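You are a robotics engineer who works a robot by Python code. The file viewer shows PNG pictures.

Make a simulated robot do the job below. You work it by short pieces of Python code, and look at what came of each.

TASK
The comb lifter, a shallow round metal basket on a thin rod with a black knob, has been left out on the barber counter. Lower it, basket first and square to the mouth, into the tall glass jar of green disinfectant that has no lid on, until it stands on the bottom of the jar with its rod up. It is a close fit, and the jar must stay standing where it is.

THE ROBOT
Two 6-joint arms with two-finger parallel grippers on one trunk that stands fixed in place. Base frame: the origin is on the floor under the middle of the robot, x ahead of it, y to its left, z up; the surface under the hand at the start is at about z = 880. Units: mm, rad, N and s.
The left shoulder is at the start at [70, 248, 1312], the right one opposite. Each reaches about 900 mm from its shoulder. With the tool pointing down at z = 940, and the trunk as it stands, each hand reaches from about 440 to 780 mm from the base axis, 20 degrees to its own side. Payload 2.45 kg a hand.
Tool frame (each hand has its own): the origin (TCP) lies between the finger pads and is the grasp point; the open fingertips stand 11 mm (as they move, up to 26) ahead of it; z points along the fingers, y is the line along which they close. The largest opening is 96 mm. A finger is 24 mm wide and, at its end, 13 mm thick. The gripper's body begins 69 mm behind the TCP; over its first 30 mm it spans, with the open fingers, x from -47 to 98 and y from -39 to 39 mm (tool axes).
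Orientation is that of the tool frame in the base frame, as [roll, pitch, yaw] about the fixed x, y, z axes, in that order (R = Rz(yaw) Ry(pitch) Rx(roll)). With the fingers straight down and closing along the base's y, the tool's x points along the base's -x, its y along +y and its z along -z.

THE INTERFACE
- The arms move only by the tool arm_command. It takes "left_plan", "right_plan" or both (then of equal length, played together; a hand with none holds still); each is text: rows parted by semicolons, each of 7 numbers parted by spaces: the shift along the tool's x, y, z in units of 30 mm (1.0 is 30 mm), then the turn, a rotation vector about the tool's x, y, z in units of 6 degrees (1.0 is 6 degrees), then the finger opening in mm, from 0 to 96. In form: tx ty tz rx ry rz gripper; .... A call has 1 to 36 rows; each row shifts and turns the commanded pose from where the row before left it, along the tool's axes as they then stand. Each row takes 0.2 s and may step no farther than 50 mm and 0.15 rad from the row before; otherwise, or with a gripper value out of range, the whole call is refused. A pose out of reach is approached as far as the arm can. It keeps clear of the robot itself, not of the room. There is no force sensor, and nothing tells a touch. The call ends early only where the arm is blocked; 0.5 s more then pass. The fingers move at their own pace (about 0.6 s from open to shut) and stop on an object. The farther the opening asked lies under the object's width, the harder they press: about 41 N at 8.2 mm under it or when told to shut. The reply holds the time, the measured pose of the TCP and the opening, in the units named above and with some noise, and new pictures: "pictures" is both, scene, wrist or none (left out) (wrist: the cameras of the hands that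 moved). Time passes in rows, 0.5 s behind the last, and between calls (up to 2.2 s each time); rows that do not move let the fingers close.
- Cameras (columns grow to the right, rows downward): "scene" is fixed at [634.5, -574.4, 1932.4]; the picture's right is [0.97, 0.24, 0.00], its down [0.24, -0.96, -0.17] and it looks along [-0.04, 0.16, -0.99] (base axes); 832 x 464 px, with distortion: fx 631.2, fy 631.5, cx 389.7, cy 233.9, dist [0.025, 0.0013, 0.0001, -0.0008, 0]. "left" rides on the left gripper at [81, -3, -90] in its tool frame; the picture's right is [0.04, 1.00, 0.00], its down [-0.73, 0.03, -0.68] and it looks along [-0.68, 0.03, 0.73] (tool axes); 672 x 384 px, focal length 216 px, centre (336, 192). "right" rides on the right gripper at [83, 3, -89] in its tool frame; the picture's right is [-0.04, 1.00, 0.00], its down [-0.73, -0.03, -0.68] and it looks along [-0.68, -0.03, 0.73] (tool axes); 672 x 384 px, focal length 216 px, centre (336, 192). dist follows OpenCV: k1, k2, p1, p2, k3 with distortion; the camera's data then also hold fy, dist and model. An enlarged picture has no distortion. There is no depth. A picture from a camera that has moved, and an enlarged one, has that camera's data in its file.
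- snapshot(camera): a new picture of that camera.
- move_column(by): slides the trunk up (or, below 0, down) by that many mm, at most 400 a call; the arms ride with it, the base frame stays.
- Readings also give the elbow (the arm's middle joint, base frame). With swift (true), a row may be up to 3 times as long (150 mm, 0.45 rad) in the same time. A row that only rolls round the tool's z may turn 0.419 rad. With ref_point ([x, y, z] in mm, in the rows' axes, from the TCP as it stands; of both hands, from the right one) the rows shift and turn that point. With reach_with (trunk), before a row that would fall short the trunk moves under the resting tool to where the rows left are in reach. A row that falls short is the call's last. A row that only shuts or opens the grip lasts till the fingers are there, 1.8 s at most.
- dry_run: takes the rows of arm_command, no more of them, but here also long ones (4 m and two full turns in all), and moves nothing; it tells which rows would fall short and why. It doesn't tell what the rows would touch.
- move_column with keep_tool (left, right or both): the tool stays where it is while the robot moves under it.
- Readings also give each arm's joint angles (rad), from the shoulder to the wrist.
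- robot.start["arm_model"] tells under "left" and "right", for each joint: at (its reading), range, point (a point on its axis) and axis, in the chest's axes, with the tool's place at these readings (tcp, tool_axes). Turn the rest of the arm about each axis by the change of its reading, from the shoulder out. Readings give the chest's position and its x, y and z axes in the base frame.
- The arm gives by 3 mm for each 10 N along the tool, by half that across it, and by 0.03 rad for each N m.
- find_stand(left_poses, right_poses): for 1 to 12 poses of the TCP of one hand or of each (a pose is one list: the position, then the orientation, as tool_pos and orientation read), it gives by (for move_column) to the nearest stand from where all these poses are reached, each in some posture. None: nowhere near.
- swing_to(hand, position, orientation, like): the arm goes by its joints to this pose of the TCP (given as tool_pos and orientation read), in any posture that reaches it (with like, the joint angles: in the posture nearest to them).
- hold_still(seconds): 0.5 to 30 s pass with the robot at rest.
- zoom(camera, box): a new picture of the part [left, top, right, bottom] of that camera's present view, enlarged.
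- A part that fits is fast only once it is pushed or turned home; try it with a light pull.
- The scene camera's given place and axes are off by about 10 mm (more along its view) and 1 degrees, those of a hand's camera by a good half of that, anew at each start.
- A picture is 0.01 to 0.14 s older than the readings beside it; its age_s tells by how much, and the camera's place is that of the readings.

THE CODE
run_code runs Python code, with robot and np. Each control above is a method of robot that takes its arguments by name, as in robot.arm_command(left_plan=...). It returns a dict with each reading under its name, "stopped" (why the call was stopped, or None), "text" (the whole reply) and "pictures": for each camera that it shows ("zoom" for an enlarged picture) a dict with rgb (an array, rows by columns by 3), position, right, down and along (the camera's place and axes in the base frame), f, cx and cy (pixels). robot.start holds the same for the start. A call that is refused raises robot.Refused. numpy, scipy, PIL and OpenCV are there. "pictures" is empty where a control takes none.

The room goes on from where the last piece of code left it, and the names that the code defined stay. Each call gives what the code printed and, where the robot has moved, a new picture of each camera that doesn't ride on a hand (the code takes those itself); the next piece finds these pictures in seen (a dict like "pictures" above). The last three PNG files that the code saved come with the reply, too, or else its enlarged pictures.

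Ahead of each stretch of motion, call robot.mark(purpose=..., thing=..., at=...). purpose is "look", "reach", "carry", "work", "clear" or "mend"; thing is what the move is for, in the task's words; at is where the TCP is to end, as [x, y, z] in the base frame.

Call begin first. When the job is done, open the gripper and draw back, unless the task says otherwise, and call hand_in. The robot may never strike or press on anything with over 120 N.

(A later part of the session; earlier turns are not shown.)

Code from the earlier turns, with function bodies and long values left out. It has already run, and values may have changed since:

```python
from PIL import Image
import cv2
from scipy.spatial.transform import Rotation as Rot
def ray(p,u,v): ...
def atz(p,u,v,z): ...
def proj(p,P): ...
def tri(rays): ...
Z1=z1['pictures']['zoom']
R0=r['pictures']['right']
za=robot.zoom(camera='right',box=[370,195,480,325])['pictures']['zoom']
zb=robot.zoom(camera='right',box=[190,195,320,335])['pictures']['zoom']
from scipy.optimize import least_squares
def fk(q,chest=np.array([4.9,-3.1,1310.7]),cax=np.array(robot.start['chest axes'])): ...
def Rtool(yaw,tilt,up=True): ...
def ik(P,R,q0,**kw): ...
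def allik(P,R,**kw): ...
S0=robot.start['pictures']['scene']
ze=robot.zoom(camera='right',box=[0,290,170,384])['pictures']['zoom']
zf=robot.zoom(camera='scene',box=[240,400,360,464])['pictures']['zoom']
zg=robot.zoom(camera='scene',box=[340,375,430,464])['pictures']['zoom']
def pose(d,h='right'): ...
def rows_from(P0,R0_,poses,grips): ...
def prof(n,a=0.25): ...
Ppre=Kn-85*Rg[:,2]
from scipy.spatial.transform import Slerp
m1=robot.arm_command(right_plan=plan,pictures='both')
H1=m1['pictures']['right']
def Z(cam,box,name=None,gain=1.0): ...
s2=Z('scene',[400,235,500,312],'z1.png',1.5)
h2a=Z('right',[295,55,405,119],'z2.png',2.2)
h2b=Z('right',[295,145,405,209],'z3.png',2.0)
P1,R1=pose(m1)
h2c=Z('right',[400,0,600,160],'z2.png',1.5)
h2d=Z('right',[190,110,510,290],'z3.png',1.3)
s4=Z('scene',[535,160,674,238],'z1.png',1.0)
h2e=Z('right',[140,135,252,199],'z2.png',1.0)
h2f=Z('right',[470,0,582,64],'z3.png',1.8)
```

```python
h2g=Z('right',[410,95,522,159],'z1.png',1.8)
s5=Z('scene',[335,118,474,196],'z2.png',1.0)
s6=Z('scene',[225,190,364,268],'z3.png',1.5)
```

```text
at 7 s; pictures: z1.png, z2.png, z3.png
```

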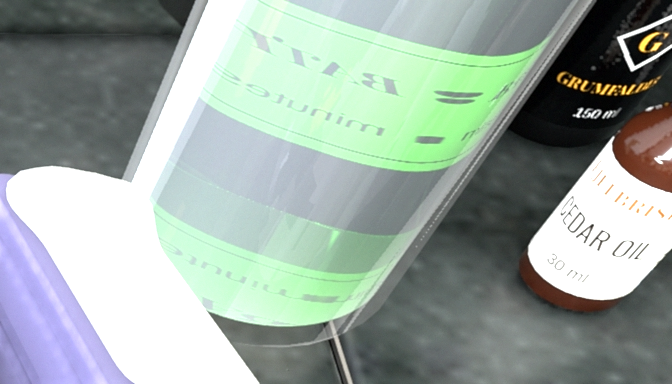

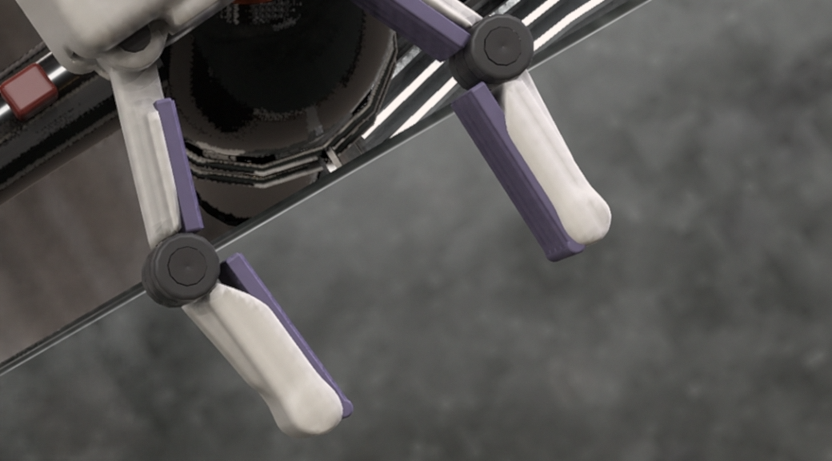

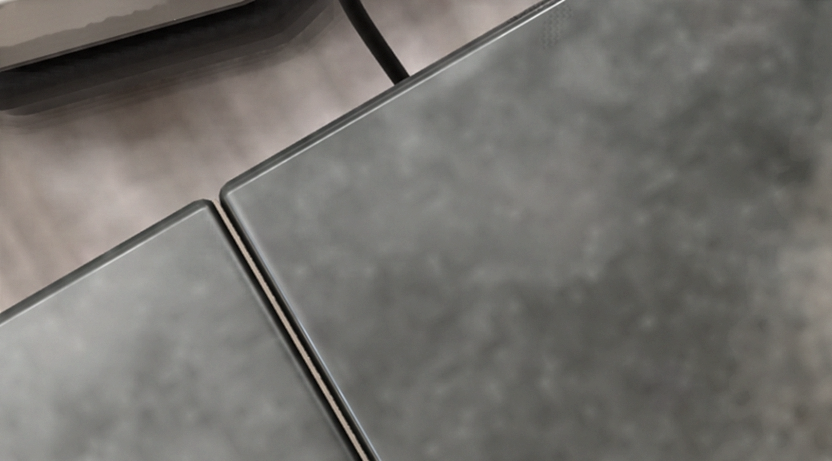

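```python
def corr(p,e,e2=None):
    B=np.array([p['right'],p['down'],p['along']],float).T
    U,_,Vt=np.linalg.svd(B);B=U@Vt
    if e2 is not None:e=e+e2
    B2=B@Rot.from_rotvec(e[3:]).as_matrix()
    q=dict(p);q['position']=np.array(p['position'])+B@e[:3];q['right'],q['down'],q['along']=B2.T
    return q
def pres(p,P,uv,sig): return (proj(p,np.array(P,float))[0]-uv)/sig
def sil(p,uv,c,Rr,sig):
    o,d=ray(p,*uv);n=np.array([-d[1],d[0]]);n/=np.linalg.norm(n)
    return [(abs((np.array(c)-o[:2])@n)-Rr)/sig]
def circ(p,uv,c,z,Rr,sig): return [(np.linalg.norm(atz(p,*uv,z)[:2]-c)-Rr)/sig]
V0=dict(es=np.zeros(6),eh=np.zeros(6),e0=np.zeros(6),e1=np.zeros(6),zt=[880.],lo=[680.,-370],ln=[720.,-441],kz=[1102.],lid=[950.,-240,930],seam=[385.,-420],jar=[668.,-680],jR=[47.],jz=[1090.],kn=[16.,42,-32],pad=[12.,30,20],bR=[37.5],bz=[900.])
def pack(V):return np.concatenate([np.array(v,float) for v in V.values()])
def unpack(x,V):
    o={};i=0
    for k,v in V.items():o[k]=x[i:i+len(v)];i+=len(v)
    return o
def base_res(v):
    Sx=lambda p:corr(p,v['es']);A=lambda p:corr(p,v['eh'],v['e0']);B=lambda p:corr(p,v['eh'],v['e1'])
    zt=v['zt'][0];r=[]
    r+=[v['es']/[7,7,12,.012,.012,.012],v['eh']/[4,4,4,.008,.008,.008],v['e0']/[.6,.6,.6,.0015,.0015,.0015],v['e1']/[.6,.6,.6,.0015,.0015,.0015],[(zt-880)/4]]
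    r+=[pres(Sx(Z1),[*v['lo'],zt+2],(401,255),2),pres(A(za),[*v['lo'],zt+2],(304,83),2.5),pres(Sx(Z1),[*v['lo'],v['kz'][0]],(465,110),2)]
    r+=[sil(A(za),(396,360),v['lo'],0,.6)]
    r+=[pres(Sx(s2),[*v['ln'],zt+2],(402,256),2),pres(B(h2b),[*v['ln'],zt+2],(327,240),2),pres(Sx(s2),[*v['ln'],v['kz'][0]],(494,152),2),pres(B(h2a),[*v['ln'],v['kz'][0]],(332,94),2)]
    r+=[pres(Sx(s4),v['lid'],(449,197),2),pres(B(h2e),v['lid'],(259,116),3),pres(A(za),v['lid'],(388,298),3)]
    r+=[pres(Sx(s6),[*v['seam'],zt],(214,197),3),pres(A(R0),[*v['seam'],zt],(411,57),1.5)]
    for sg,a,b in[(1,(503,45),(82,171)),(-1,(188,265),(602,153))]:
        P=P1+R1@(v['kn']*[1,-sg,1]);r+=[pres(Sx(s5),P,a,2),pres(B(h2d),P,b,2)]
    for sg,b in[(1,(203,47)),(-1,(456,36))]:
        P=P1+R1@(v['pad']*[1,-sg,1]);r+=[pres(B(h2d),P,b,3)]
    r+=[(v['pad']-[11,30.1,20])/[1.5,.7,4]]
    for uv in[(196,208),(459,205),(330,100),(330,313)]:r+=[circ(B(h2b),uv,v['ln'],v['bz'][0],v['bR'][0],.5)]
    for uv in[(274,247),(548,245),(409,110),(414,383)]:r+=[circ(Sx(s2),uv,v['ln'],v['bz'][0],v['bR'][0],.5)]
    c,Rr,jz=v['jar'],v['jR'][0],v['jz'][0]
    for uv in[(225,275),(602,275),(380,87),(300,425),(530,425)]:r+=[circ(Sx(zg),uv,c,jz,Rr,.8)]
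    for uv in[(414,36),(320,75),(505,72)]:r+=[circ(Sx(zg),uv,c,zt,Rr,1)]
    for p,uv in[(h2f,(76,0)),(h2f,(0,178)),(h2f,(634,5)),(h2f,(372,380)),(h2g,(198,0)),(h2g,(122,178)),(h2g,(598,0)),(h2g,(440,225))]:r+=[sil(B(p),uv,c,Rr,.8)]
    for uv in[(250,343),(300,346)]:r+=[circ(B(h2g),uv,c,zt,Rr,1.5)]
    for uv in[(413,90),(362,330)]:r+=[sil(A(zb),uv,c,Rr,1)]
    for uv in[(450,53),(300,43),(200,17)]:r+=[circ(B(h2f),uv,c,jz,Rr,3)]
    return r
def solve(fn,V):
    f=lambda x:np.concatenate([np.ravel(a) for a in fn(unpack(x,V))])
    s=least_squares(f,pack(V),x_scale='jac',loss='soft_l1');v=unpack(s.x,V)
    sd=unpack(np.sqrt(np.diag(np.linalg.inv(s.jac.T@s.jac))),V)
    for k in v:print(k,np.round(v[k],4).tolist(),'+-',np.round(sd[k],3).tolist())
    print(np.round(s.fun,1));return v
print(R1[:,1])
v1=solve(base_res,V0)
```

```text
[-0.64 -0.77 -0.  ]
es [4.0225, -5.8835, -2.736, 0.0145, 0.011, 0.0002] +- [2.433, 2.735, 6.634, 0.002, 0.002, 0.003]
eh [-6.2566, 8.9846, 16.4091, -0.011, 0.0004, 0.003] +- [0.704, 1.546, 2.993, 0.003, 0.002, 0.003]
e0 [0.0252, 0.0325, -0.0441, -0.0001, 0.0, 0.0003] +- [0.589, 0.598, 0.59, 0.001, 0.001, 0.002]
e1 [-0.1025, 0.0499, 0.1347, -0.0001, 0.0, -0.0002] +- [0.599, 0.6, 0.609, 0.001, 0.001, 0.001]
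zt [879.6344] +- [2.144]
lo [678.5897, -350.2603] +- [1.406, 1.119]
ln [714.5646, -425.4176] +- [1.503, 1.15]
kz [1087.5654] +- [2.046]
lid [940.1055, -231.7259, 926.41] +- [2.601, 2.035, 2.43]
seam [383.7156, -411.4092] +- [2.248, 1.569]
jar [662.8126, -663.0537] +- [1.754, 2.119]
jR [46.3673] +- [0.423]
jz [1080.7395] +- [2.401]
kn [13.1764, 43.1357, -26.2459] +- [1.968, 0.44, 2.219]
pad [11.4796, 30.3528, 19.1899] +- [1.448, 0.701, 2.416]
bR [37.6] +- [0.319]
bz [901.8055] +- [2.171]
[ 0.6 -0.8 -0.2  1.2  0.9  0.  -1.6  2.2  4.1 -1.4  0.   0.4  0.   0.1 -0.1 -0.1  0.   0.2 -0.2  0.1  0.2 -0.1  0.  -0.1 -0.1 -0.1 -0.3 -0.2 -0.1  0.2  0.4
  0.2  0.7 -0.9  0.1 -0.1  0.8 -0.5  0.4  0.1  0.1 -0.1  0.3 -0.1  0.2 -0.  -0.4  0.2  0.9  0.8 -0.3  0.3 -0.3 -0.3  0.1  0.1  0.   0.4  0.1 -0.1 -0.3  0.2
  0.3  0.4 -0.2  0.5 -0.2 -0.6 -0.7  0.2  0.3  0.4  0.   0.8  1.2 -0.7 -0.4  0.6  1.7 -0.3  0.8 -1.  -0.5 -0.4  0.  -0.8  0.   0.   0.2 -0.9 -0.3 -0.1  1.
  1.2 -3.9  0.1]
at 7 s; pictures: none, as the robot has not moved
```

```python
def res2(v):
    r=base_res(v);r[1]=v['eh']/[6,6,14,.01,.01,.01];r[0]=v['es']/[10,10,20,.017,.017,.017];return r
v1=solve(res2,V0)
def ring(c,z,Rr,n=90):
    a=np.linspace(0,2*np.pi,n);return np.c_[c[0]+Rr*np.cos(a),c[1]+Rr*np.sin(a),np.full(n,z)]
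def overlay(p,pc,curves,name,gain=1.5):
    im=cv2.convertScaleAbs(p['rgb'],alpha=gain).copy()
    for C,col in curves:
        for u in proj(pc,C):
            if np.all(np.abs(u)<5000):cv2.circle(im,(int(round(u[0])),int(round(u[1]))),1,col,-1)
    Image.fromarray(im).save(name)
cv=[(ring(v1['jar'],v1['jz'][0],v1['jR'][0]),(255,0,0)),(ring(v1['jar'],v1['zt'][0],v1['jR'][0]),(0,0,255))]
overlay(h2f,corr(h2f,v1['eh'],v1['e1']),cv,'z1.png',1.8)
overlay(zg,corr(zg,v1['es']),cv,'z2.png',2)
kz=v1['kz'][0]
overlay(h2a,corr(h2a,v1['eh'],v1['e1']),[(ring(v1['ln'],kz-dz,8.7,30),c) for dz,c in[(1,(255,0,0)),(13,(0,255,0))]],'z3.png',2)
```

```text
es [4.5006, -5.4706, 0.0287, 0.0145, 0.011, 0.0004] +- [2.488, 2.745, 7.055, 0.002, 0.002, 0.003]
eh [-6.2636, 8.9014, 17.9435, -0.0112, 0.0005, 0.0033] +- [0.7, 1.542, 3.021, 0.004, 0.002, 0.003]
e0 [0.0178, 0.0398, -0.0352, -0.0001, -0.0, 0.0003] +- [0.59, 0.599, 0.59, 0.001, 0.001, 0.002]
e1 [-0.0615, 0.0101, 0.0556, -0.0, 0.0, -0.0002] +- [0.593, 0.597, 0.592, 0.001, 0.001, 0.001]
zt [879.1539] +- [2.148]
lo [678.9402, -350.6477] +- [1.406, 1.121]
ln [714.8208, -425.6538] +- [1.516, 1.154]
kz [1086.6503] +- [2.019]
lid [939.8743, -232.4595, 925.8847] +- [2.7, 2.119, 2.409]
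seam [384.687, -411.6114] +- [2.313, 1.584]
jar [663.1311, -662.7567] +- [1.781, 2.217]
jR [46.2639] +- [0.442]
jz [1079.7883] +- [2.401]
kn [12.4019, 43.0246, -25.2583] +- [1.933, 0.455, 2.237]
pad [11.0616, 30.1687, 19.4255] +- [1.395, 0.663, 2.348]
bR [37.5157] +- [0.332]
bz [901.2829] +- [2.165]
[ 0.5 -0.5  0.   0.9  0.6  0.  -1.   1.5  1.3 -1.1  0.   0.3  0.   0.1 -0.1 -0.1 -0.   0.2 -0.1  0.   0.1 -0.   0.  -0.2 -0.2 -0.1 -0.3 -0.2 -0.1  0.1  0.4
  0.2  0.7 -0.9  0.1 -0.1  0.8 -0.5  0.4  0.1  0.1 -0.1  0.2 -0.1  0.2 -0.  -0.4  0.2  0.9  0.8 -0.3  0.3 -0.3 -0.2  0.1  0.1  0.1  0.3 -0.1 -0.1 -0.1  0.1
  0.   0.1 -0.1  0.5 -0.2 -0.6 -0.7  0.2  0.3  0.4  0.   0.8  1.3 -0.7 -0.4  0.6  1.7 -0.3  0.8 -1.  -0.5 -0.4  0.  -0.8  0.   0.   0.2 -0.9 -0.3 -0.1  0.9
  1.2 -3.8  0.1]
at 7 s; pictures: z1.png, z2.png, z3.png
```

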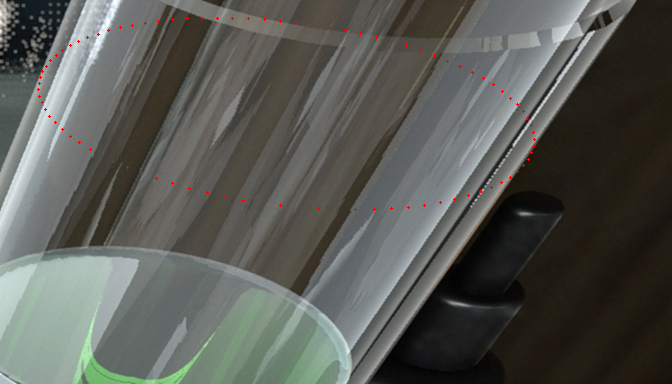

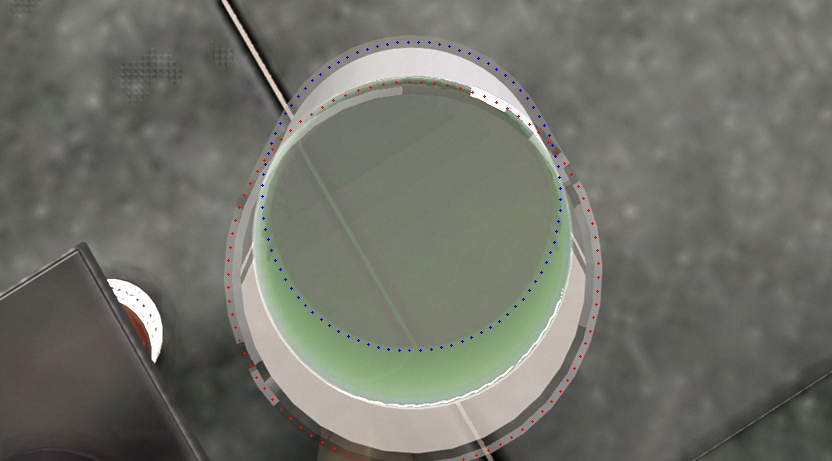

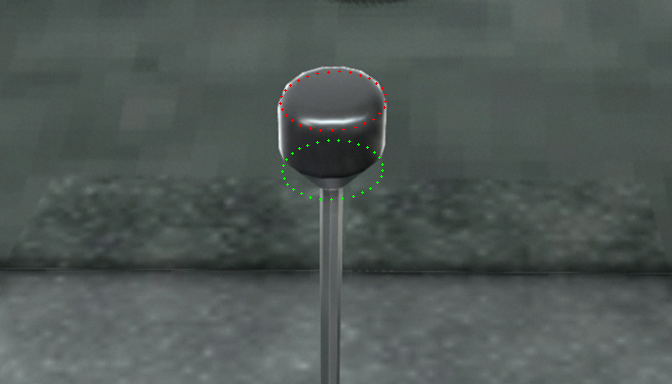

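```python
V1={k:np.array(v) for k,v in v1.items()};V1['jz']=np.array([1125.]);V1['jar']=np.array([663,-660.])
v1=solve(res2,V1)
cv=[(ring(v1['jar'],v1['jz'][0],v1['jR'][0]),(255,0,0)),(ring(v1['jar'],v1['zt'][0],v1['jR'][0]),(0,0,255))]
overlay(h2f,corr(h2f,v1['eh'],v1['e1']),cv,'z1.png',1.8)
overlay(zg,corr(zg,v1['es']),cv,'z2.png',2)
overlay(h2c,corr(h2c,v1['eh'],v1['e1']),cv,'z3.png',1.5)
```

```text
es [4.4125, -3.2874, -3.3319, 0.0164, 0.011, 0.0008] +- [2.37, 2.937, 6.96, 0.003, 0.002, 0.003]
eh [-6.2551, 8.9627, 17.8921, -0.0109, 0.0004, 0.0038] +- [0.704, 1.52, 3.021, 0.003, 0.002, 0.003]
e0 [0.0197, 0.0374, -0.0146, -0.0001, 0.0, 0.0003] +- [0.59, 0.599, 0.589, 0.001, 0.001, 0.002]
e1 [-0.0634, 0.0125, 0.0349, -0.0001, -0.0, -0.0002] +- [0.593, 0.597, 0.59, 0.001, 0.001, 0.001]
zt [878.9874] +- [2.139]
lo [679.2305, -350.7193] +- [1.4, 1.118]
ln [715.1554, -425.971] +- [1.502, 1.156]
kz [1086.4312] +- [2.026]
lid [941.224, -232.1406, 925.2183] +- [2.663, 2.097, 2.38]
seam [384.0523, -411.6985] +- [2.226, 1.573]
jar [662.7006, -661.8385] +- [1.766, 2.171]
jR [45.6664] +- [0.42]
jz [1103.774] +- [2.244]
kn [12.2644, 43.1782, -25.1841] +- [1.938, 0.461, 2.223]
pad [11.0736, 30.1756, 19.3779] +- [1.396, 0.664, 2.339]
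bR [37.6281] +- [0.331]
bz [900.7178] +- [2.17]
[ 0.4 -0.3 -0.2  1.   0.6  0.  -1.   1.5  1.3 -1.1  0.   0.4  0.   0.1 -0.  -0.1  0.   0.2 -0.1  0.   0.1 -0.1 -0.  -0.2 -0.3 -0.1 -0.2 -0.3 -0.   0.1  0.1
  0.1  0.8 -0.8  0.1 -0.6  0.6 -1.   0.3  0.1 -0.   0.1 -0.1  0.   0.1 -0.1 -0.2  0.3  0.8  0.4 -0.4  0.5 -0.4 -0.1  0.3  0.1  0.1  0.3 -0.1 -0.1 -0.2  0.1
  0.   0.1 -0.2  0.5 -0.3 -0.7 -0.7  0.2  0.4  0.5  0.   0.2  0.5 -1.  -1.4 -0.5  0.4 -1.1  0.1 -0.4  0.1  0.2  0.6 -0.1  0.7  0.6  0.7 -1.2 -0.6 -0.3  0.7
 -0.2  0.1 -0. ]
at 7 s; pictures: z1.png, z2.png, z3.png
```

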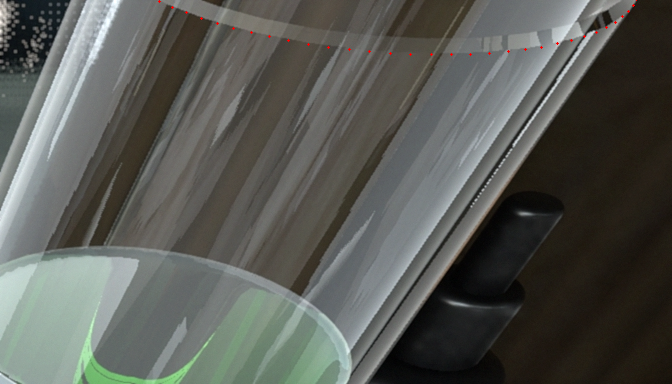

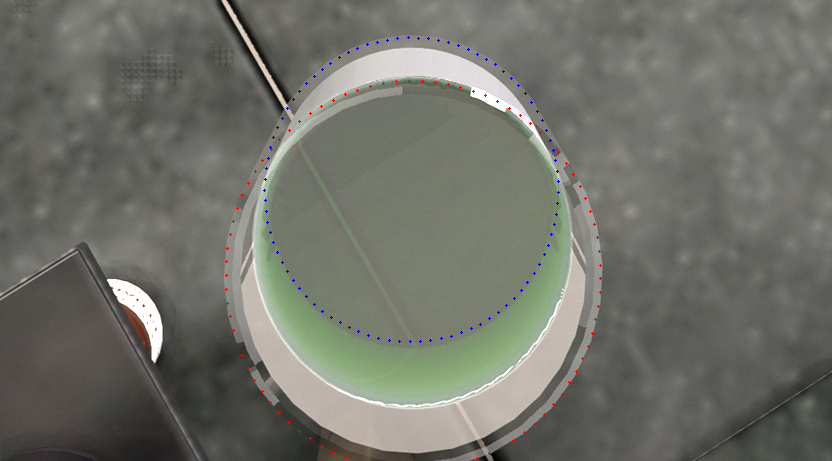

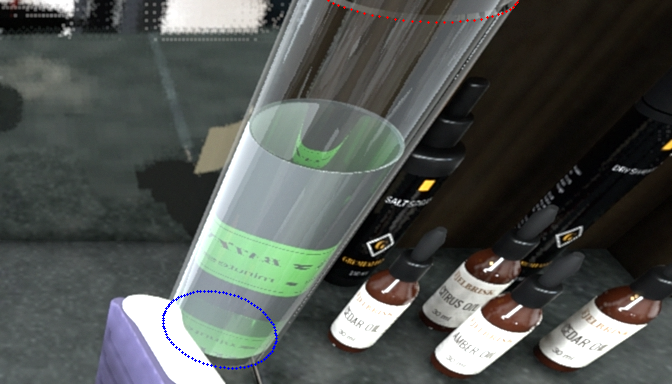

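```python
kw=dict(chest=np.array(m1['chest position']),cax=np.array(m1['chest axes']))
Kn=np.array([*v1['ln'],1081.]);J=v1['jar']
for tilt in (65,):
  for nm,P,yaws in [('grasp',Kn,(-20,-30,-40,-50,-60)),('up',Kn+[0,0,250],(-30,-40,-50,-60)),('over',np.r_[J,1330],(-40,-50,-60,-70)),('in',np.r_[J,1087],(-40,-50,-60,-70))]:
    for yaw in yaws:
        R=Rtool(yaw,tilt)
        q,e=ik(P-16*R[:,2],R,[2.3,.3,0,1.3,-.6,-.7,-2.2],**kw)
        print(tilt,nm,yaw,q,round(e,1))
sc=corr(zf,v1['es']);hc=corr(ze,v1['eh'],v1['e0'])
o1,d1=ray(sc,560,158);_,d2=ray(sc,82,460);n=np.cross(d1,d2)
for u,v in [(0,322),(525,363)]:
    o,d=ray(hc,u,v);t=((o1-o)@n)/(d@n);print('shelf underside edge',o+t*d)
for z in (1120,1140,1160,1180):
    a=atz(sc,560,158,z);b=atz(sc,732,460,z);e=(b-a)[:2];e/=np.linalg.norm(e)
    print(z,a,e,'lat',np.cross(e,J-a[:2]),'front',e@(J-a[:2]))
```

```text
65 grasp -20 [ 2.15  0.32  0.    1.36 -0.54 -0.37 -2.63] 0.0
65 grasp -30 [ 2.14  0.28  0.    1.34 -0.65 -0.43 -2.34] 0.0
65 grasp -40 [ 2.12  0.25  0.    1.31 -0.7  -0.5  -2.1 ] 0.0
65 grasp -50 [ 2.1   0.21  0.    1.26 -0.71 -0.59 -1.92] 0.0
65 grasp -60 [ 2.06  0.19  0.    1.19 -0.68 -0.69 -1.77] 0.0
65 up -30 [ 2.46  0.25  0.    1.11 -0.4  -0.94 -2.64] 0.0
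65 up -40 [ 2.43  0.22  0.    1.07 -0.45 -1.   -2.44] 0.0
65 up -50 [ 2.4   0.19  0.    1.01 -0.48 -1.08 -2.26] 0.0
65 up -60 [ 2.35  0.17  0.    0.92 -0.5  -1.18 -2.09] 0.0
65 over -40 [ 2.36  0.6   0.    0.72 -0.53 -1.13 -2.85] 0.0
65 over -50 [ 2.33  0.57  0.    0.68 -0.57 -1.17 -2.66] 0.0
65 over -60 [ 2.27  0.54  0.    0.61 -0.59 -1.24 -2.49] 0.0
65 over -70 [ 2.18  0.51  0.    0.46 -0.59 -1.34 -2.35] 0.0
65 in -40 [ 2.1   0.68  0.    1.03 -0.61 -0.59 -2.67] 0.0
65 in -50 [ 2.08  0.65  0.    1.01 -0.69 -0.64 -2.43] 0.0
65 in -60 [ 2.04  0.61  0.    0.96 -0.71 -0.71 -2.22] 0.0
65 in -70 [ 2.    0.58  0.    0.89 -0.7  -0.8  -2.06] 0.0
shelf underside edge [ 511.57 -743.46 1132.65]
shelf underside edge [ 568.43 -685.96 1132.61]
1120 [ 583.65 -671.26 1120.  ] [ 0.71 -0.71] lat 62.507876925511184 front 49.293650554828105
1140 [ 584.99 -668.8  1140.  ] [ 0.71 -0.71] lat 59.82133869108186 front 50.08858735240888
1160 [ 586.32 -666.34 1160.  ] [ 0.71 -0.71] lat 57.13480045665246 front 50.883524149989725
1180 [ 587.66 -663.87 1180.  ] [ 0.71 -0.71] lat 54.44826222222314 front 51.67846094757034
at 7 s; pictures: none, as the robot has not moved
```

```python
Rg=Rtool(-52,65)
Pg=Kn-16*Rg[:,2];Ppre2=Pg-45*Rg[:,2]
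Pc,Rc=Ppre,Rtool(-40,15)   # last commanded pose
def seg(Pa,Ra,Pb,Rb,n,a=.3,bulge=None):
    s=prof(n,a);sl=Slerp([0,1],Rot.from_matrix([Ra,Rb]))
    return [(Pa+(Pb-Pa)*t+(0 if bulge is None else 4*t*(1-t)*np.array(bulge)),sl(min(t,1)).as_matrix()) for t in s],s
poses,s=seg(P1,R1,Ppre2,Rg,12,bulge=[0,0,10])
plan=rows_from(P1,R1,poses,[60+(40-60)*t for t in s])
d=robot.dry_run(right_plan=plan);print(d['text'],Ppre2)
if 'every row is in reach' in d['text']:
    robot.mark(purpose='reach',thing='comb lifter',at=Pg.round().tolist())
    m2=robot.arm_command(right_plan=plan,pictures='both');print(m2['text'])
    H2=m2['pictures']['right'];Image.fromarray(H2['rgb']).resize((1344,768),Image.LANCZOS).save('h.png')
    h3a=Z('right',[294,88,406,152],'z1.png',1.6)
```

```text
every row is in reach [ 699.28 -405.66 1136.28]
time: 10.3
left_tool_pos: [680.5, 247.7, 1130.2]
left_orientation: [3.14, 0.0, 3.141]
left_opening: 96.1
left_joint angles: [2.157, 0.0, 0.0, 1.194, 0.0, -0.958, 0.0]
left_elbow: [399.8, 248.3, 1493.7]
right_tool_pos: [698.8, -405.4, 1135.1]
right_orientation: [3.141, -0.435, -0.906]
right_opening: 40.3
right_joint angles: [2.21, 0.188, 0.0, 1.354, -0.716, -0.63, -1.862]
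right_elbow: [384.0, -319.0, 1505.3]
right joints allow a turn about the tool's z of: [4.887, -1.047]
trunk travel left (down, up): [-796.0, 44.0]
chest position: [6.1, -0.6, 1311.5]
chest axes: [[1.0, 0.0, -0.005], [0.0, 1.0, 0.0005], [0.005, -0.0005, 1.0]]
at 10 s; pictures: scene, h.png, z1.png
```

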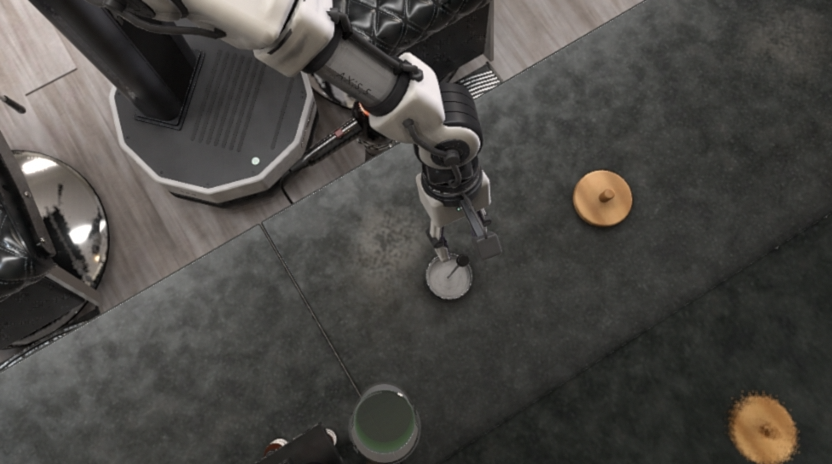

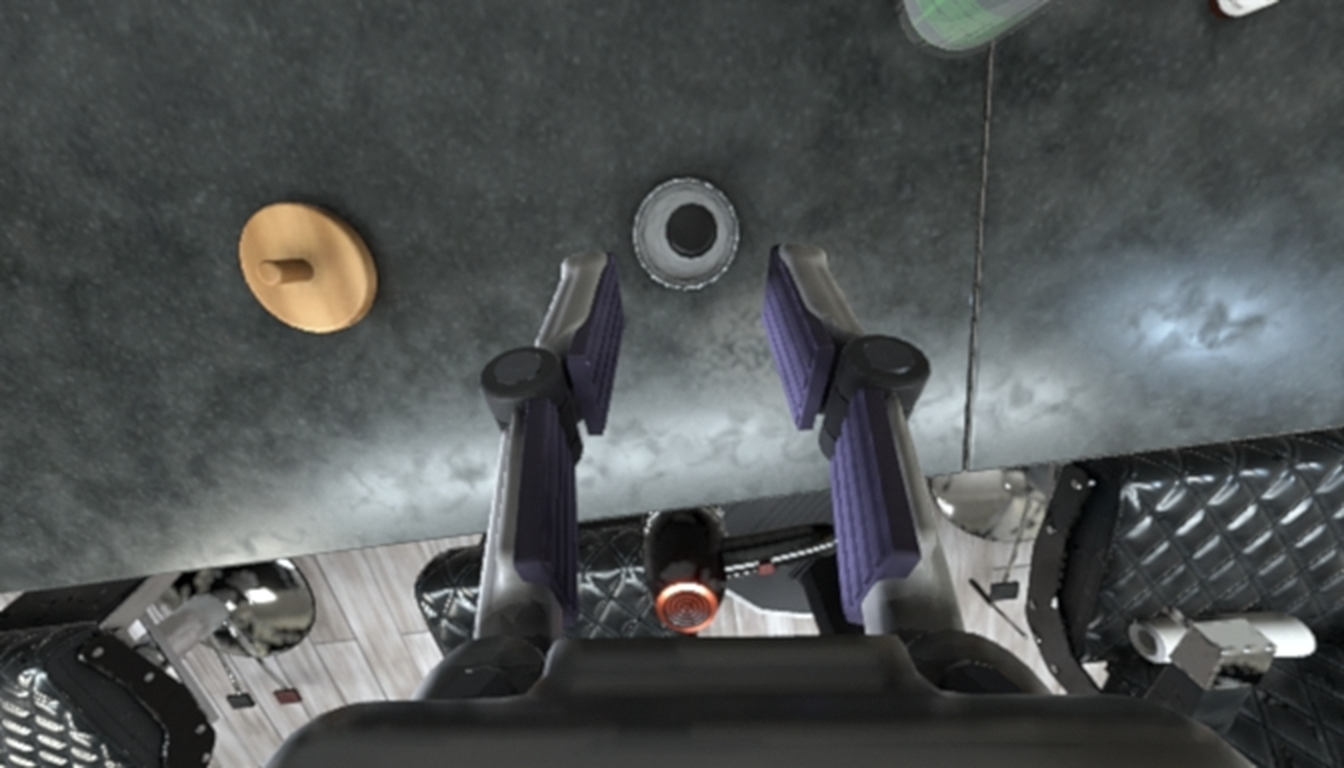

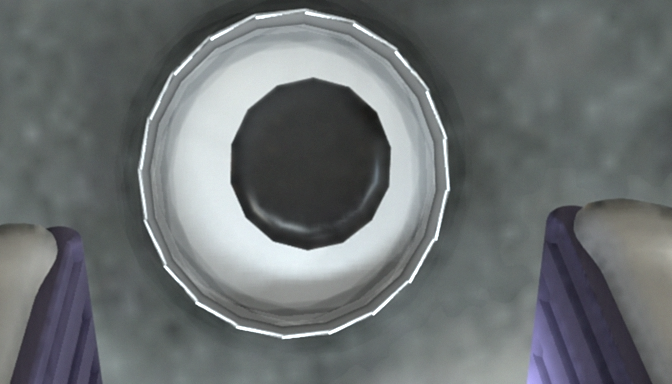

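```python
h3b=Z('right',[100,98,212,170],'z1.png',1.0)
h3c=Z('right',[430,0,542,64],'z2.png',1.8)
h3d=Z('right',[430,200,542,264],'z3.png',1.3)
```

```text
at 10 s; pictures: z1.png, z2.png, z3.png
```

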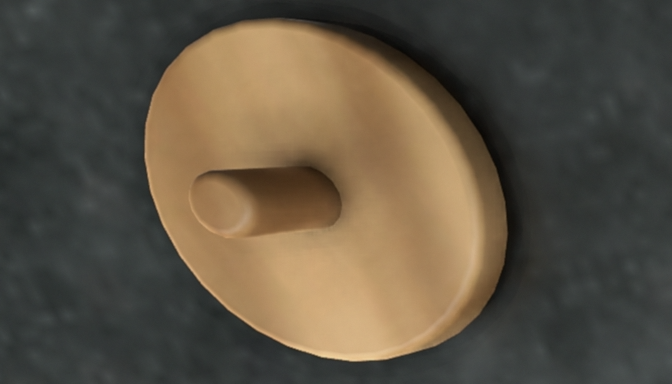

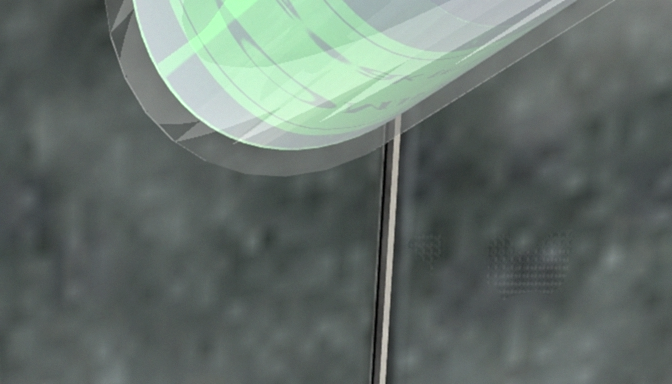

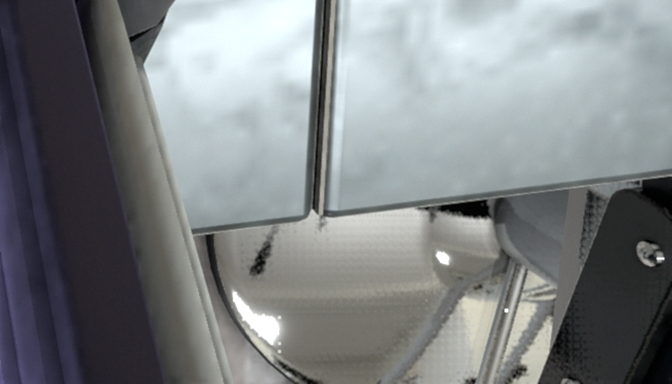

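```python
def res3(v):
    r=res2(v);C=lambda p:corr(p,v['eh'],v['e2']);zt=v['zt'][0]
    r+=[v['e2']/[.6,.6,.6,.0015,.0015,.0015]]
    r+=[pres(C(h3a),[*v['ln'],v['kz'][0]-2],(311,162),2)]
    for uv in[(140,172),(449,178),(305,11),(285,337)]:r+=[circ(C(h3a),uv,v['ln'],v['bz'][0],v['bR'][0],.5)]
    r+=[pres(C(h3b),v['lid'],(219,204),3),pres(C(h3d),[*v['seam'],zt],(318,216),3)]
    for uv in[(107,10),(130,80),(180,143),(275,176),(350,162)]:r+=[circ(C(h3c),uv,v['jar'],zt+1,v['jR'][0],1)]
    for uv in[(610,2),(450,103)]:r+=[sil(C(h3c),uv,v['jar'],v['jR'][0],.8)]
    return r
V2={k:np.array(v) for k,v in v1.items()};V2['e2']=np.zeros(6)
v2=solve(res3,V2)
P2,R2=pose(m2);Kn=np.array([*v2['ln'],v2['kz'][0]-5.5]);print('knob in tool',R2.T@(Kn-P2))
c=corr(h3a,v2['eh'],v2['e2']);print('knob R',np.linalg.norm(atz(c,231,162,v2['kz'][0]-2)-atz(c,391,162,v2['kz'][0]-2))/2,np.linalg.norm(atz(c,313,78,v2['kz'][0]-2)-atz(c,309,249,v2['kz'][0]-2))/2)
```

```text
es [4.2024, -2.5607, -4.1668, 0.0164, 0.0116, -0.0003] +- [2.085, 2.528, 6.549, 0.003, 0.002, 0.003]
eh [-6.3817, 9.5508, 18.6801, -0.0095, -0.001, 0.0019] +- [0.566, 1.106, 2.035, 0.002, 0.002, 0.003]
e0 [-0.0145, 0.0701, -0.0711, -0.0003, 0.0, 0.0004] +- [0.571, 0.596, 0.588, 0.001, 0.001, 0.002]
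e1 [0.1537, -0.0849, -0.0088, 0.0001, 0.0007, 0.0003] +- [0.518, 0.582, 0.549, 0.001, 0.002, 0.001]
zt [878.4008] +- [1.569]
lo [679.8202, -351.0722] +- [0.867, 0.72]
ln [715.9553, -426.3582] +- [0.925, 0.781]
kz [1085.4996] +- [1.219]
lid [942.3396, -231.7516, 923.8183] +- [2.459, 1.614, 1.787]
seam [384.8385, -412.424] +- [1.755, 1.064]
jar [663.5132, -662.813] +- [1.039, 2.036]
jR [45.7669] +- [0.408]
jz [1103.1005] +- [1.495]
kn [11.2645, 43.3431, -24.6203] +- [1.343, 0.436, 1.309]
pad [10.6719, 30.0647, 19.1424] +- [1.268, 0.611, 2.155]
bR [37.7204] +- [0.305]
bz [899.6343] +- [1.495]
e2 [-0.1864, 0.0657, 0.1014, 0.0001, -0.0008, -0.0007] +- [0.514, 0.568, 0.566, 0.001, 0.002, 0.001]
[ 0.4 -0.3 -0.2  1.   0.7 -0.  -1.1  1.6  1.3 -1.  -0.1  0.2 -0.   0.1 -0.1 -0.2  0.   0.3  0.3 -0.1 -0.   0.   0.5  0.2 -0.4 -0.2 -0.3 -0.1  0.1  0.1  0.3
  0.1  0.8 -1.   0.  -1.   0.9 -1.   0.2  0.1 -0.1  0.  -0.   0.2  0.4  0.   0.2  0.3  0.8  0.5 -0.2  0.4 -0.4 -0.4  0.   0.   0.   0.4 -0.1 -0.2  0.   0.1
 -0.2 -0.1 -0.2  0.4 -0.3 -0.7 -0.7  0.1  0.4  0.5 -0.   0.1  0.5 -0.9 -1.5 -0.6  0.5 -1.1  0.2 -0.3  0.2  0.1  0.5  0.1  1.   0.4  0.5 -1.  -0.5 -0.1  1.2
 -0.2  0.1 -0.1 -0.3  0.1  0.2  0.  -0.5 -0.5  0.2  0.4 -0.   0.2 -0.4  0.5 -0.1 -0.2  0.5  0.4 -0.4 -0.8 -0.6 -0.1  0.3  0.2  0.4]
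knob in tool [ 1.34 -0.61 61.38]
knob R 8.806244799133738 8.884292252538538
at 10 s; pictures: none, as the robot has not moved
```

```python
def tool_hit(p,P,R,uv,x):
    o,d=ray(p,*uv);o=R.T@(o-P);d=R.T@d;return o+d*(x-o[0])/d[0]
for uv in[(66,227),(566,206)]:print(tool_hit(c,P2,R2,uv,11),tool_hit(c,P2,R2,uv,9))
cH=corr(H2,v2['eh'],v2['e2'])
for uv in[(258,183.5),(444,177)]:print(tool_hit(cH,P2,R2,uv,11.5))
print(R2.T@(cH['position']-P2))
```

```text
[ 11.   -23.41  28.3 ] [  9.   -24.14  32.41]
[11.   21.16 28.6 ] [ 9.   22.11 32.71]
[ 11.5  -36.18 -18.87]
[ 11.5   33.51 -18.42]
[ 64.1   -4.13 -80.7 ]
at 10 s; pictures: none, as the robot has not moved
```

```python
Pg=P2+R2@np.array([1.3,0.3,45.4])
poses,s=seg(P2,R2,Pg,R2,5,a=.4)
poses+= [poses[-1]]*2
plan=rows_from(P2,R2,poses,[40,37,33,29,26,15,0])
robot.mark(purpose='reach',thing='comb lifter',at=Pg.round().tolist())
m3=robot.arm_command(right_plan=plan,pictures='both');print(m3['text'],Pg)
H3=m3['pictures']['right']
h4a=Z('right',[290,95,402,185],'z1.png',1.6)
s7=Z('scene',[400,225,520,312],'z2.png',1.5)
```

```text
time: 12.8
left_tool_pos: [680.5, 247.8, 1130.3]
left_orientation: [3.14, 0.0, 3.141]
left_opening: 96.1
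left_joint angles: [2.157, 0.0, 0.0, 1.194, 0.0, -0.958, 0.0]
left_elbow: [399.8, 248.3, 1493.7]
right_tool_pos: [711.7, -421.8, 1094.1]
right_orientation: [3.141, -0.436, -0.901]
right_opening: 17.5
right_joint angles: [2.107, 0.211, 0.0, 1.271, -0.728, -0.6, -1.873]
right_elbow: [402.1, -326.9, 1473.1]
right joints allow a turn about the tool's z of: [4.887, -1.047]
trunk travel left (down, up): [-796.0, 44.0]
chest position: [6.2, -0.6, 1311.5]
chest axes: [[1.0, 0.0, -0.005], [0.0, 1.0, 0.0005], [0.005, -0.0005, 1.0]] [ 711.07 -421.59 1094.48]
at 13 s; pictures: scene, z1.png, z2.png
```

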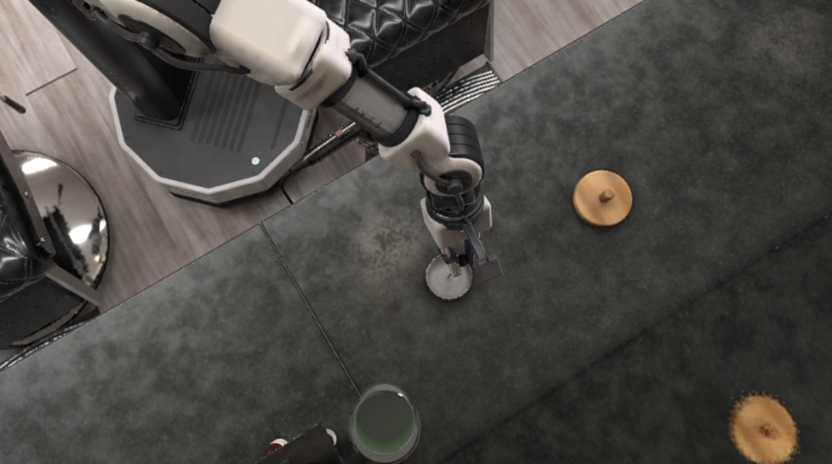

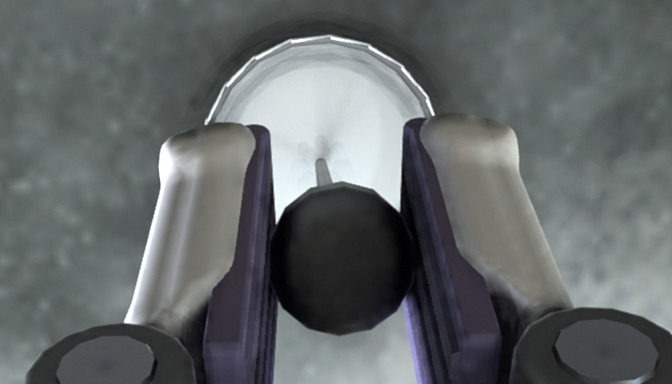

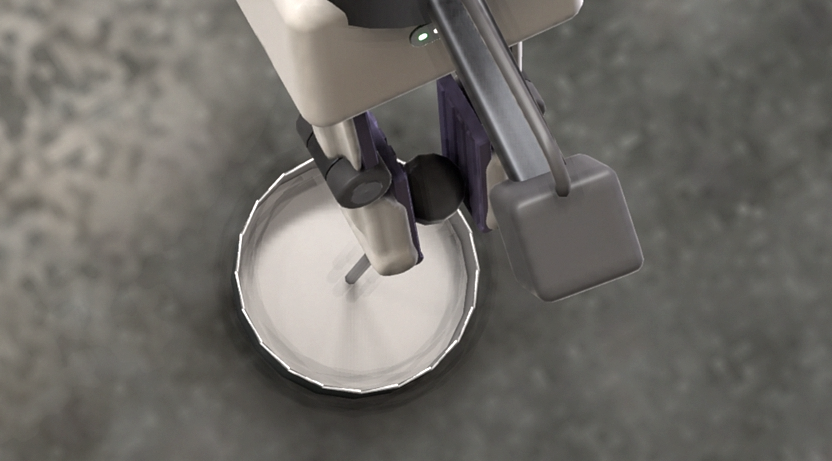

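```python
P3,R3=pose(m3)
J=v2['jar'];ln=v2['ln'];zt=v2['zt'][0];jz=v2['jz'][0]
D=np.r_[J-ln,jz+20-zt]
ctrl=np.array([[0,0,0],[0,0,200],[*(0.15*D[:2]),D[2]+18],D])
tt=np.linspace(0,1,400)[:,None]
B=(1-tt)**3*ctrl[0]+3*(1-tt)**2*tt*ctrl[1]+3*(1-tt)*tt**2*ctrl[2]+tt**3*ctrl[3]
L=np.r_[0,np.cumsum(np.linalg.norm(np.diff(B,axis=0),axis=1))]
s=prof(22,.3);pts=np.array([np.interp(s*L[-1],L,B[:,k]) for k in range(3)]).T
for p in pts: print(p,'gap to jar wall %.0f  above mouth %.0f'%(np.linalg.norm(ln+p[:2]-J)-84,zt+p[2]-jz))
plan=rows_from(P3,R3,[(P3+p,R3) for p in pts],[0]*len(pts))
d=robot.dry_run(right_plan=plan);print(d['text'],P3+D)
```

```text
[-0.   -0.    2.08] gap to jar wall 158  above mouth -223
[-0.   -0.02  8.3 ] gap to jar wall 158  above mouth -216
[-0.02 -0.11 18.68] gap to jar wall 158  above mouth -206
[-0.08 -0.38 33.2 ] gap to jar wall 158  above mouth -191
[-0.22 -1.01 51.87] gap to jar wall 157  above mouth -173
[-0.52 -2.34 74.66] gap to jar wall 156  above mouth -150
[ -1.1   -4.98 101.5 ] gap to jar wall 153  above mouth -123
[ -2.07  -9.35 128.52] gap to jar wall 149  above mouth -96
[ -3.59 -16.2  154.99] gap to jar wall 142  above mouth -70
[ -5.9  -26.61 180.19] gap to jar wall 131  above mouth -45
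[ -9.24 -41.68 202.75] gap to jar wall 116  above mouth -22
[-13.68 -61.68 220.83] gap to jar wall 95  above mouth -4
[-18.92 -85.33 233.5 ] gap to jar wall 71  above mouth 9
[ -24.6  -110.92  241.37] gap to jar wall 45  above mouth 17
[ -30.46 -137.32  245.66] gap to jar wall 18  above mouth 21
[ -36.28 -163.6   247.43] gap to jar wall -9  above mouth 23
[ -41.23 -185.89  247.56] gap to jar wall -32  above mouth 23
[ -45.27 -204.11  246.96] gap to jar wall -51  above mouth 22
[ -48.41 -218.27  246.14] gap to jar wall -65  above mouth 21
[ -50.65 -228.38  245.39] gap to jar wall -76  above mouth 21
[ -51.99 -234.44  244.88] gap to jar wall -82  above mouth 20
[ -52.44 -236.45  244.7 ] gap to jar wall -84  above mouth 20
every row is in reach [ 659.26 -658.25 1338.8 ]
at 13 s; pictures: scene
```

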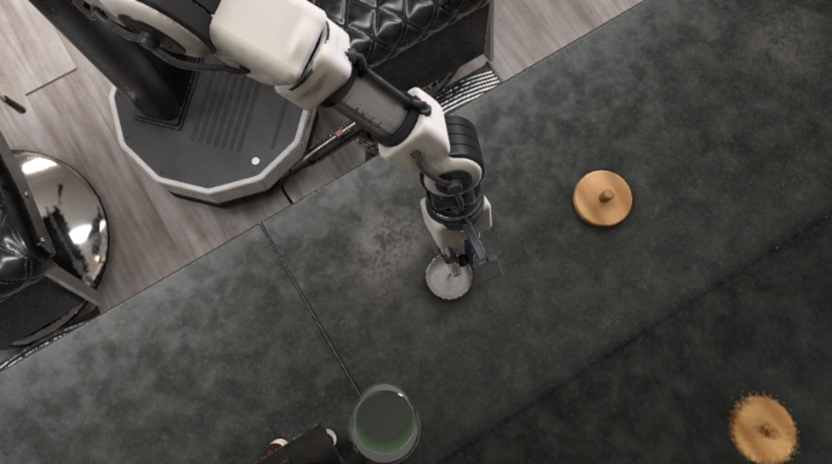

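```python
robot.mark(purpose='carry',thing='comb lifter',at=(P3+D).round().tolist())
m4=robot.arm_command(right_plan=plan,pictures='both');print(m4['text'])
H4=m4['pictures']['right'];Image.fromarray(H4['rgb']).resize((1344,768),Image.LANCZOS).save('h.png')
h5a=Z('right',[290,85,402,149],'z1.png',1.6)
s8=Z('scene',[340,375,430,464],'z2.png',1.8)
```

```text
time: 18.3
left_tool_pos: [680.5, 247.2, 1130.4]
left_orientation: [3.14, 0.0, 3.141]
left_opening: 96.1
left_joint angles: [2.155, 0.0, 0.0, 1.192, 0.0, -0.96, 0.0]
left_elbow: [401.8, 247.5, 1491.1]
right_tool_pos: [657.2, -657.6, 1338.3]
right_orientation: [3.139, -0.434, -0.902]
right_opening: 17.5
right_joint angles: [2.361, 0.572, 0.0, 0.749, -0.62, -1.148, -2.592]
right_elbow: [313.4, -451.9, 1512.3]
right joints allow a turn about the tool's z of: [5.585, -0.349]
trunk travel left (down, up): [-796.0, 44.0]
chest position: [6.4, -2.8, 1311.7]
chest axes: [[1.0, 0.0, -0.0047], [0.0, 1.0, 0.0014], [0.0047, -0.0014, 1.0]]
at 18 s; pictures: scene, h.png, z1.png, z2.png
```

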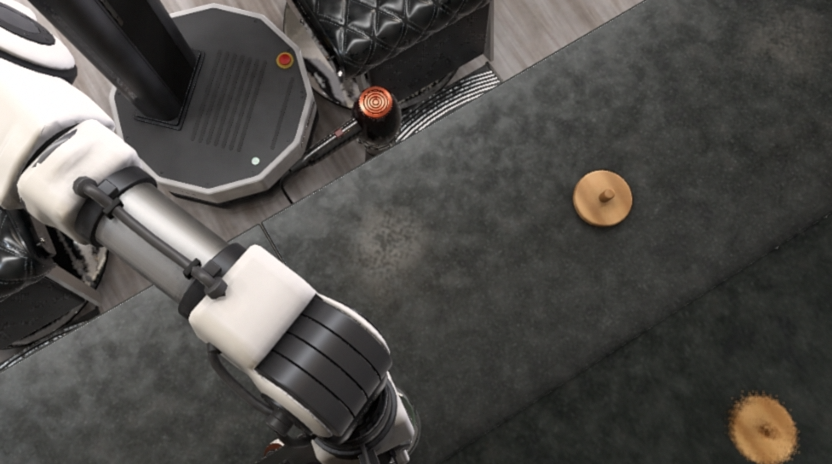

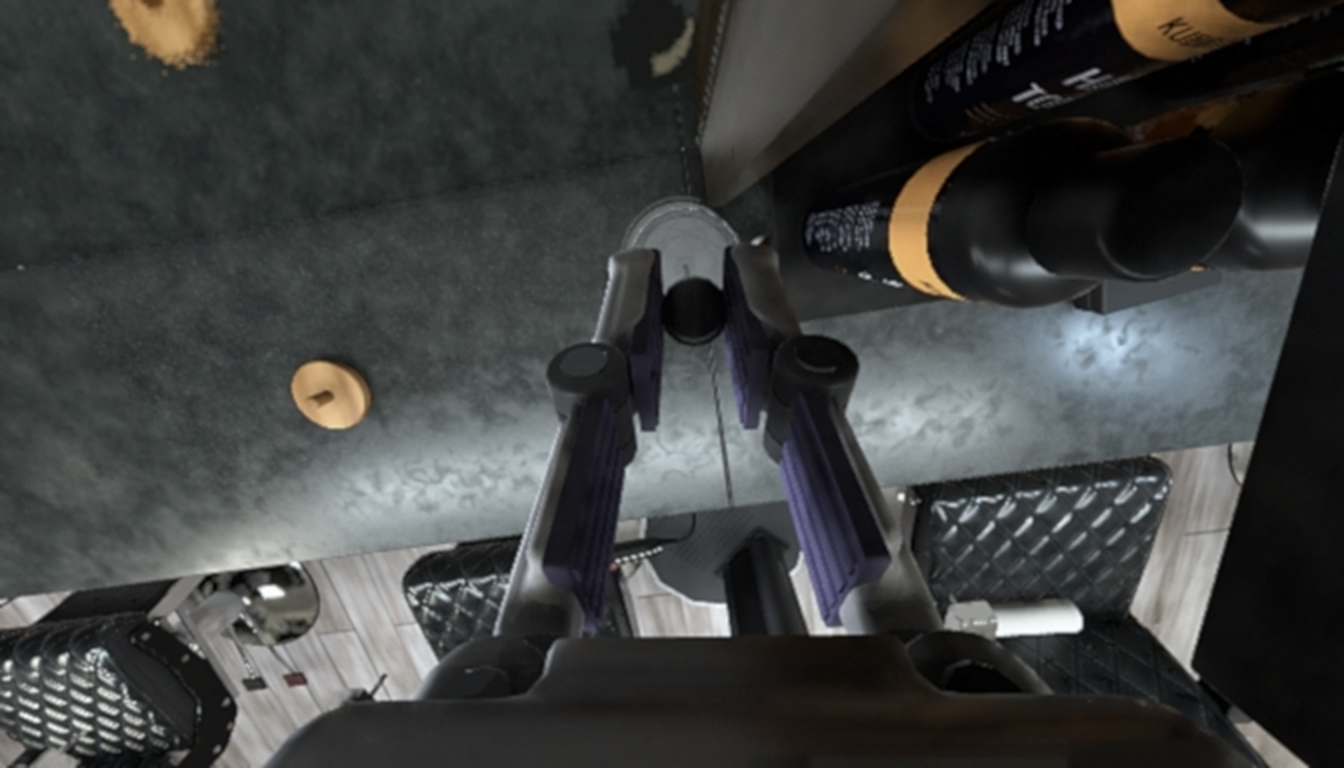

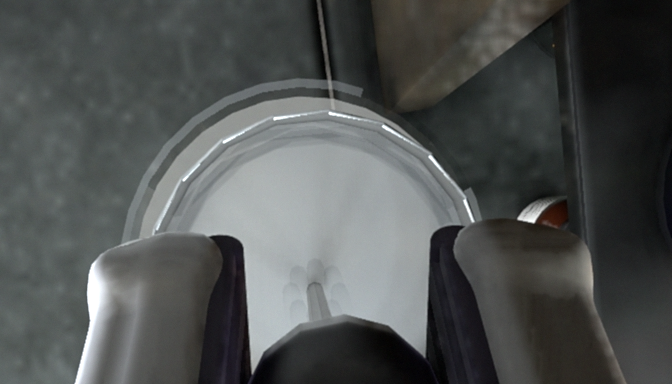

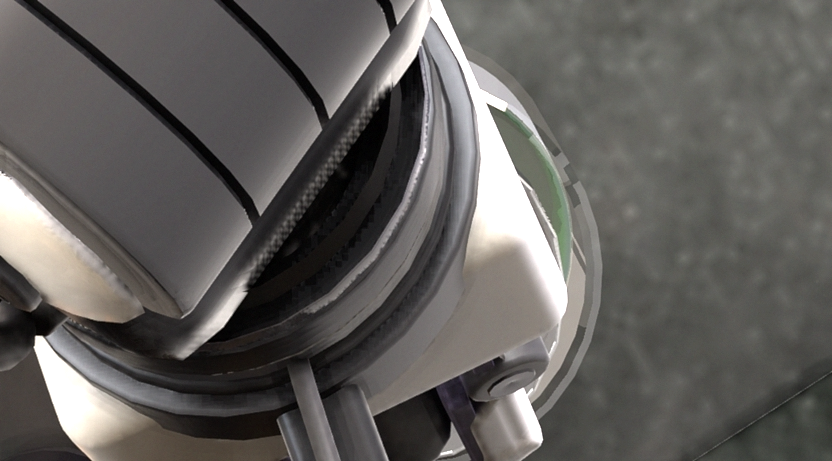

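```python
P4,R4=pose(m4)
def fitc(pts,Rfix=None):
    pts=np.array(pts)[:,:2]
    f=lambda x:np.linalg.norm(pts-x[:2],axis=1)-(x[2] if Rfix is None else Rfix)
    s=least_squares(f,np.r_[J,40.]);return s.x,np.round(s.fun,1)
c5=corr(h5a,v2['eh'])
bz=v2['bz'][0]+P4[2]-P3[2]
bp=[atz(c5,u,v,bz) for u,v in[(157,229),(185,180),(224,143),(274,119),(330,113),(384,125),(430,155),(464,199),(473,222)]]
jp=[atz(c5,u,v,jz) for u,v in[(123,240),(140,183),(172,136),(220,101),(270,83),(325,79),(362,88),(472,189),(481,218)]]
ji=[atz(c5,u,v,jz) for u,v in[(137,238),(152,190),(228,112),(272,93),(322,91),(360,97)]]
print('basket',fitc(bp),fitc(bp,37.9));print('jar outer',fitc(jp),fitc(jp,45.8));print('jar inner',fitc(ji))
rb=atz(c5,314,287,bz-19.3);print('rod base',rb)
c4=corr(h4a,v2['eh']);print('at grasp: rod base',atz(c4,320,161,zt+2),'knob',atz(c4,341,257,v2['kz'][0]-2),'ln',ln)
print('expected basket',P4+R4@R3.T@(np.r_[ln,zt]-P3),'knob',P4+R4@R3.T@(atz(c4,341,257,v2['kz'][0]-2)-P3))
cH4=corr(H4,v2['eh']);print('lid check',proj(cH4,v2['lid'])*2,'seam',proj(cH4,np.r_[v2['seam'],zt])*2)
# shelves
o,d=ray(cH4,1197/2,670/2);print('upper shelf corner',tri([(o,d),ray(corr(zf,v2['es']),347,404)]))
print('lower shelf side',atz(c5,566,100,1155),atz(c5,578,225,1155))
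h5b=Z('right',[290,95,402,185],'z1.png',1.6)
h5c=Z('right',[120,165,232,229],'z2.png',1.0)
overlay(h5a,c5,[(ring(fitc(jp)[0],jz,fitc(jp)[0][2]),(255,0,0)),(ring(fitc(bp)[0],bz,fitc(bp)[0][2]),(0,0,255))],'z3.png',2.2)
```

```text
basket (array([ 659.61, -661.73,   37.33]), array([ 0.2, -0.1, -0.2, -0.1, -0. ,  0.2,  0.2,  0.1, -0.3])) (array([ 659.19, -661.13,   40.  ]), array([-0.1, -0.2, -0.1,  0. ,  0.1,  0.3,  0.2, -0.1, -0.5]))
jar outer (array([ 662.58, -661.4 ,   46.04]), array([-0.1,  0.1,  0.2, -0.2, -0.2,  0.1, -0. ,  0.1, -0.1])) (array([ 662.76, -661.63,   40.  ]), array([ 0. ,  0.2,  0.2, -0.2, -0.3,  0.1, -0.1,  0.3,  0. ]))
jar inner (array([ 661.36, -661.8 ,   43.94]), array([-0.1,  0.2, -0.2,  0.3, -0.2,  0.1]))
rod base [ 660.15 -661.96 1124.53]
at grasp: rod base [ 716.03 -426.99  880.4 ] knob [ 715.66 -426.45 1083.5 ] ln [ 715.96 -426.36]
expected basket [ 660.87 -662.07 1122.59] knob [ 661.12 -662.25 1327.69]
lid check [[309.1  402.54]] seam [[730.7  505.92]]
upper shelf corner (array([ 585.56, -670.45, 1396.76]), [np.float64(0.4154204789453673), np.float64(0.415420478945192)])
lower shelf side [ 641.94 -722.6  1155.  ] [ 624.35 -705.52 1155.  ]
at 18 s; pictures: z1.png, z2.png, z3.png
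```

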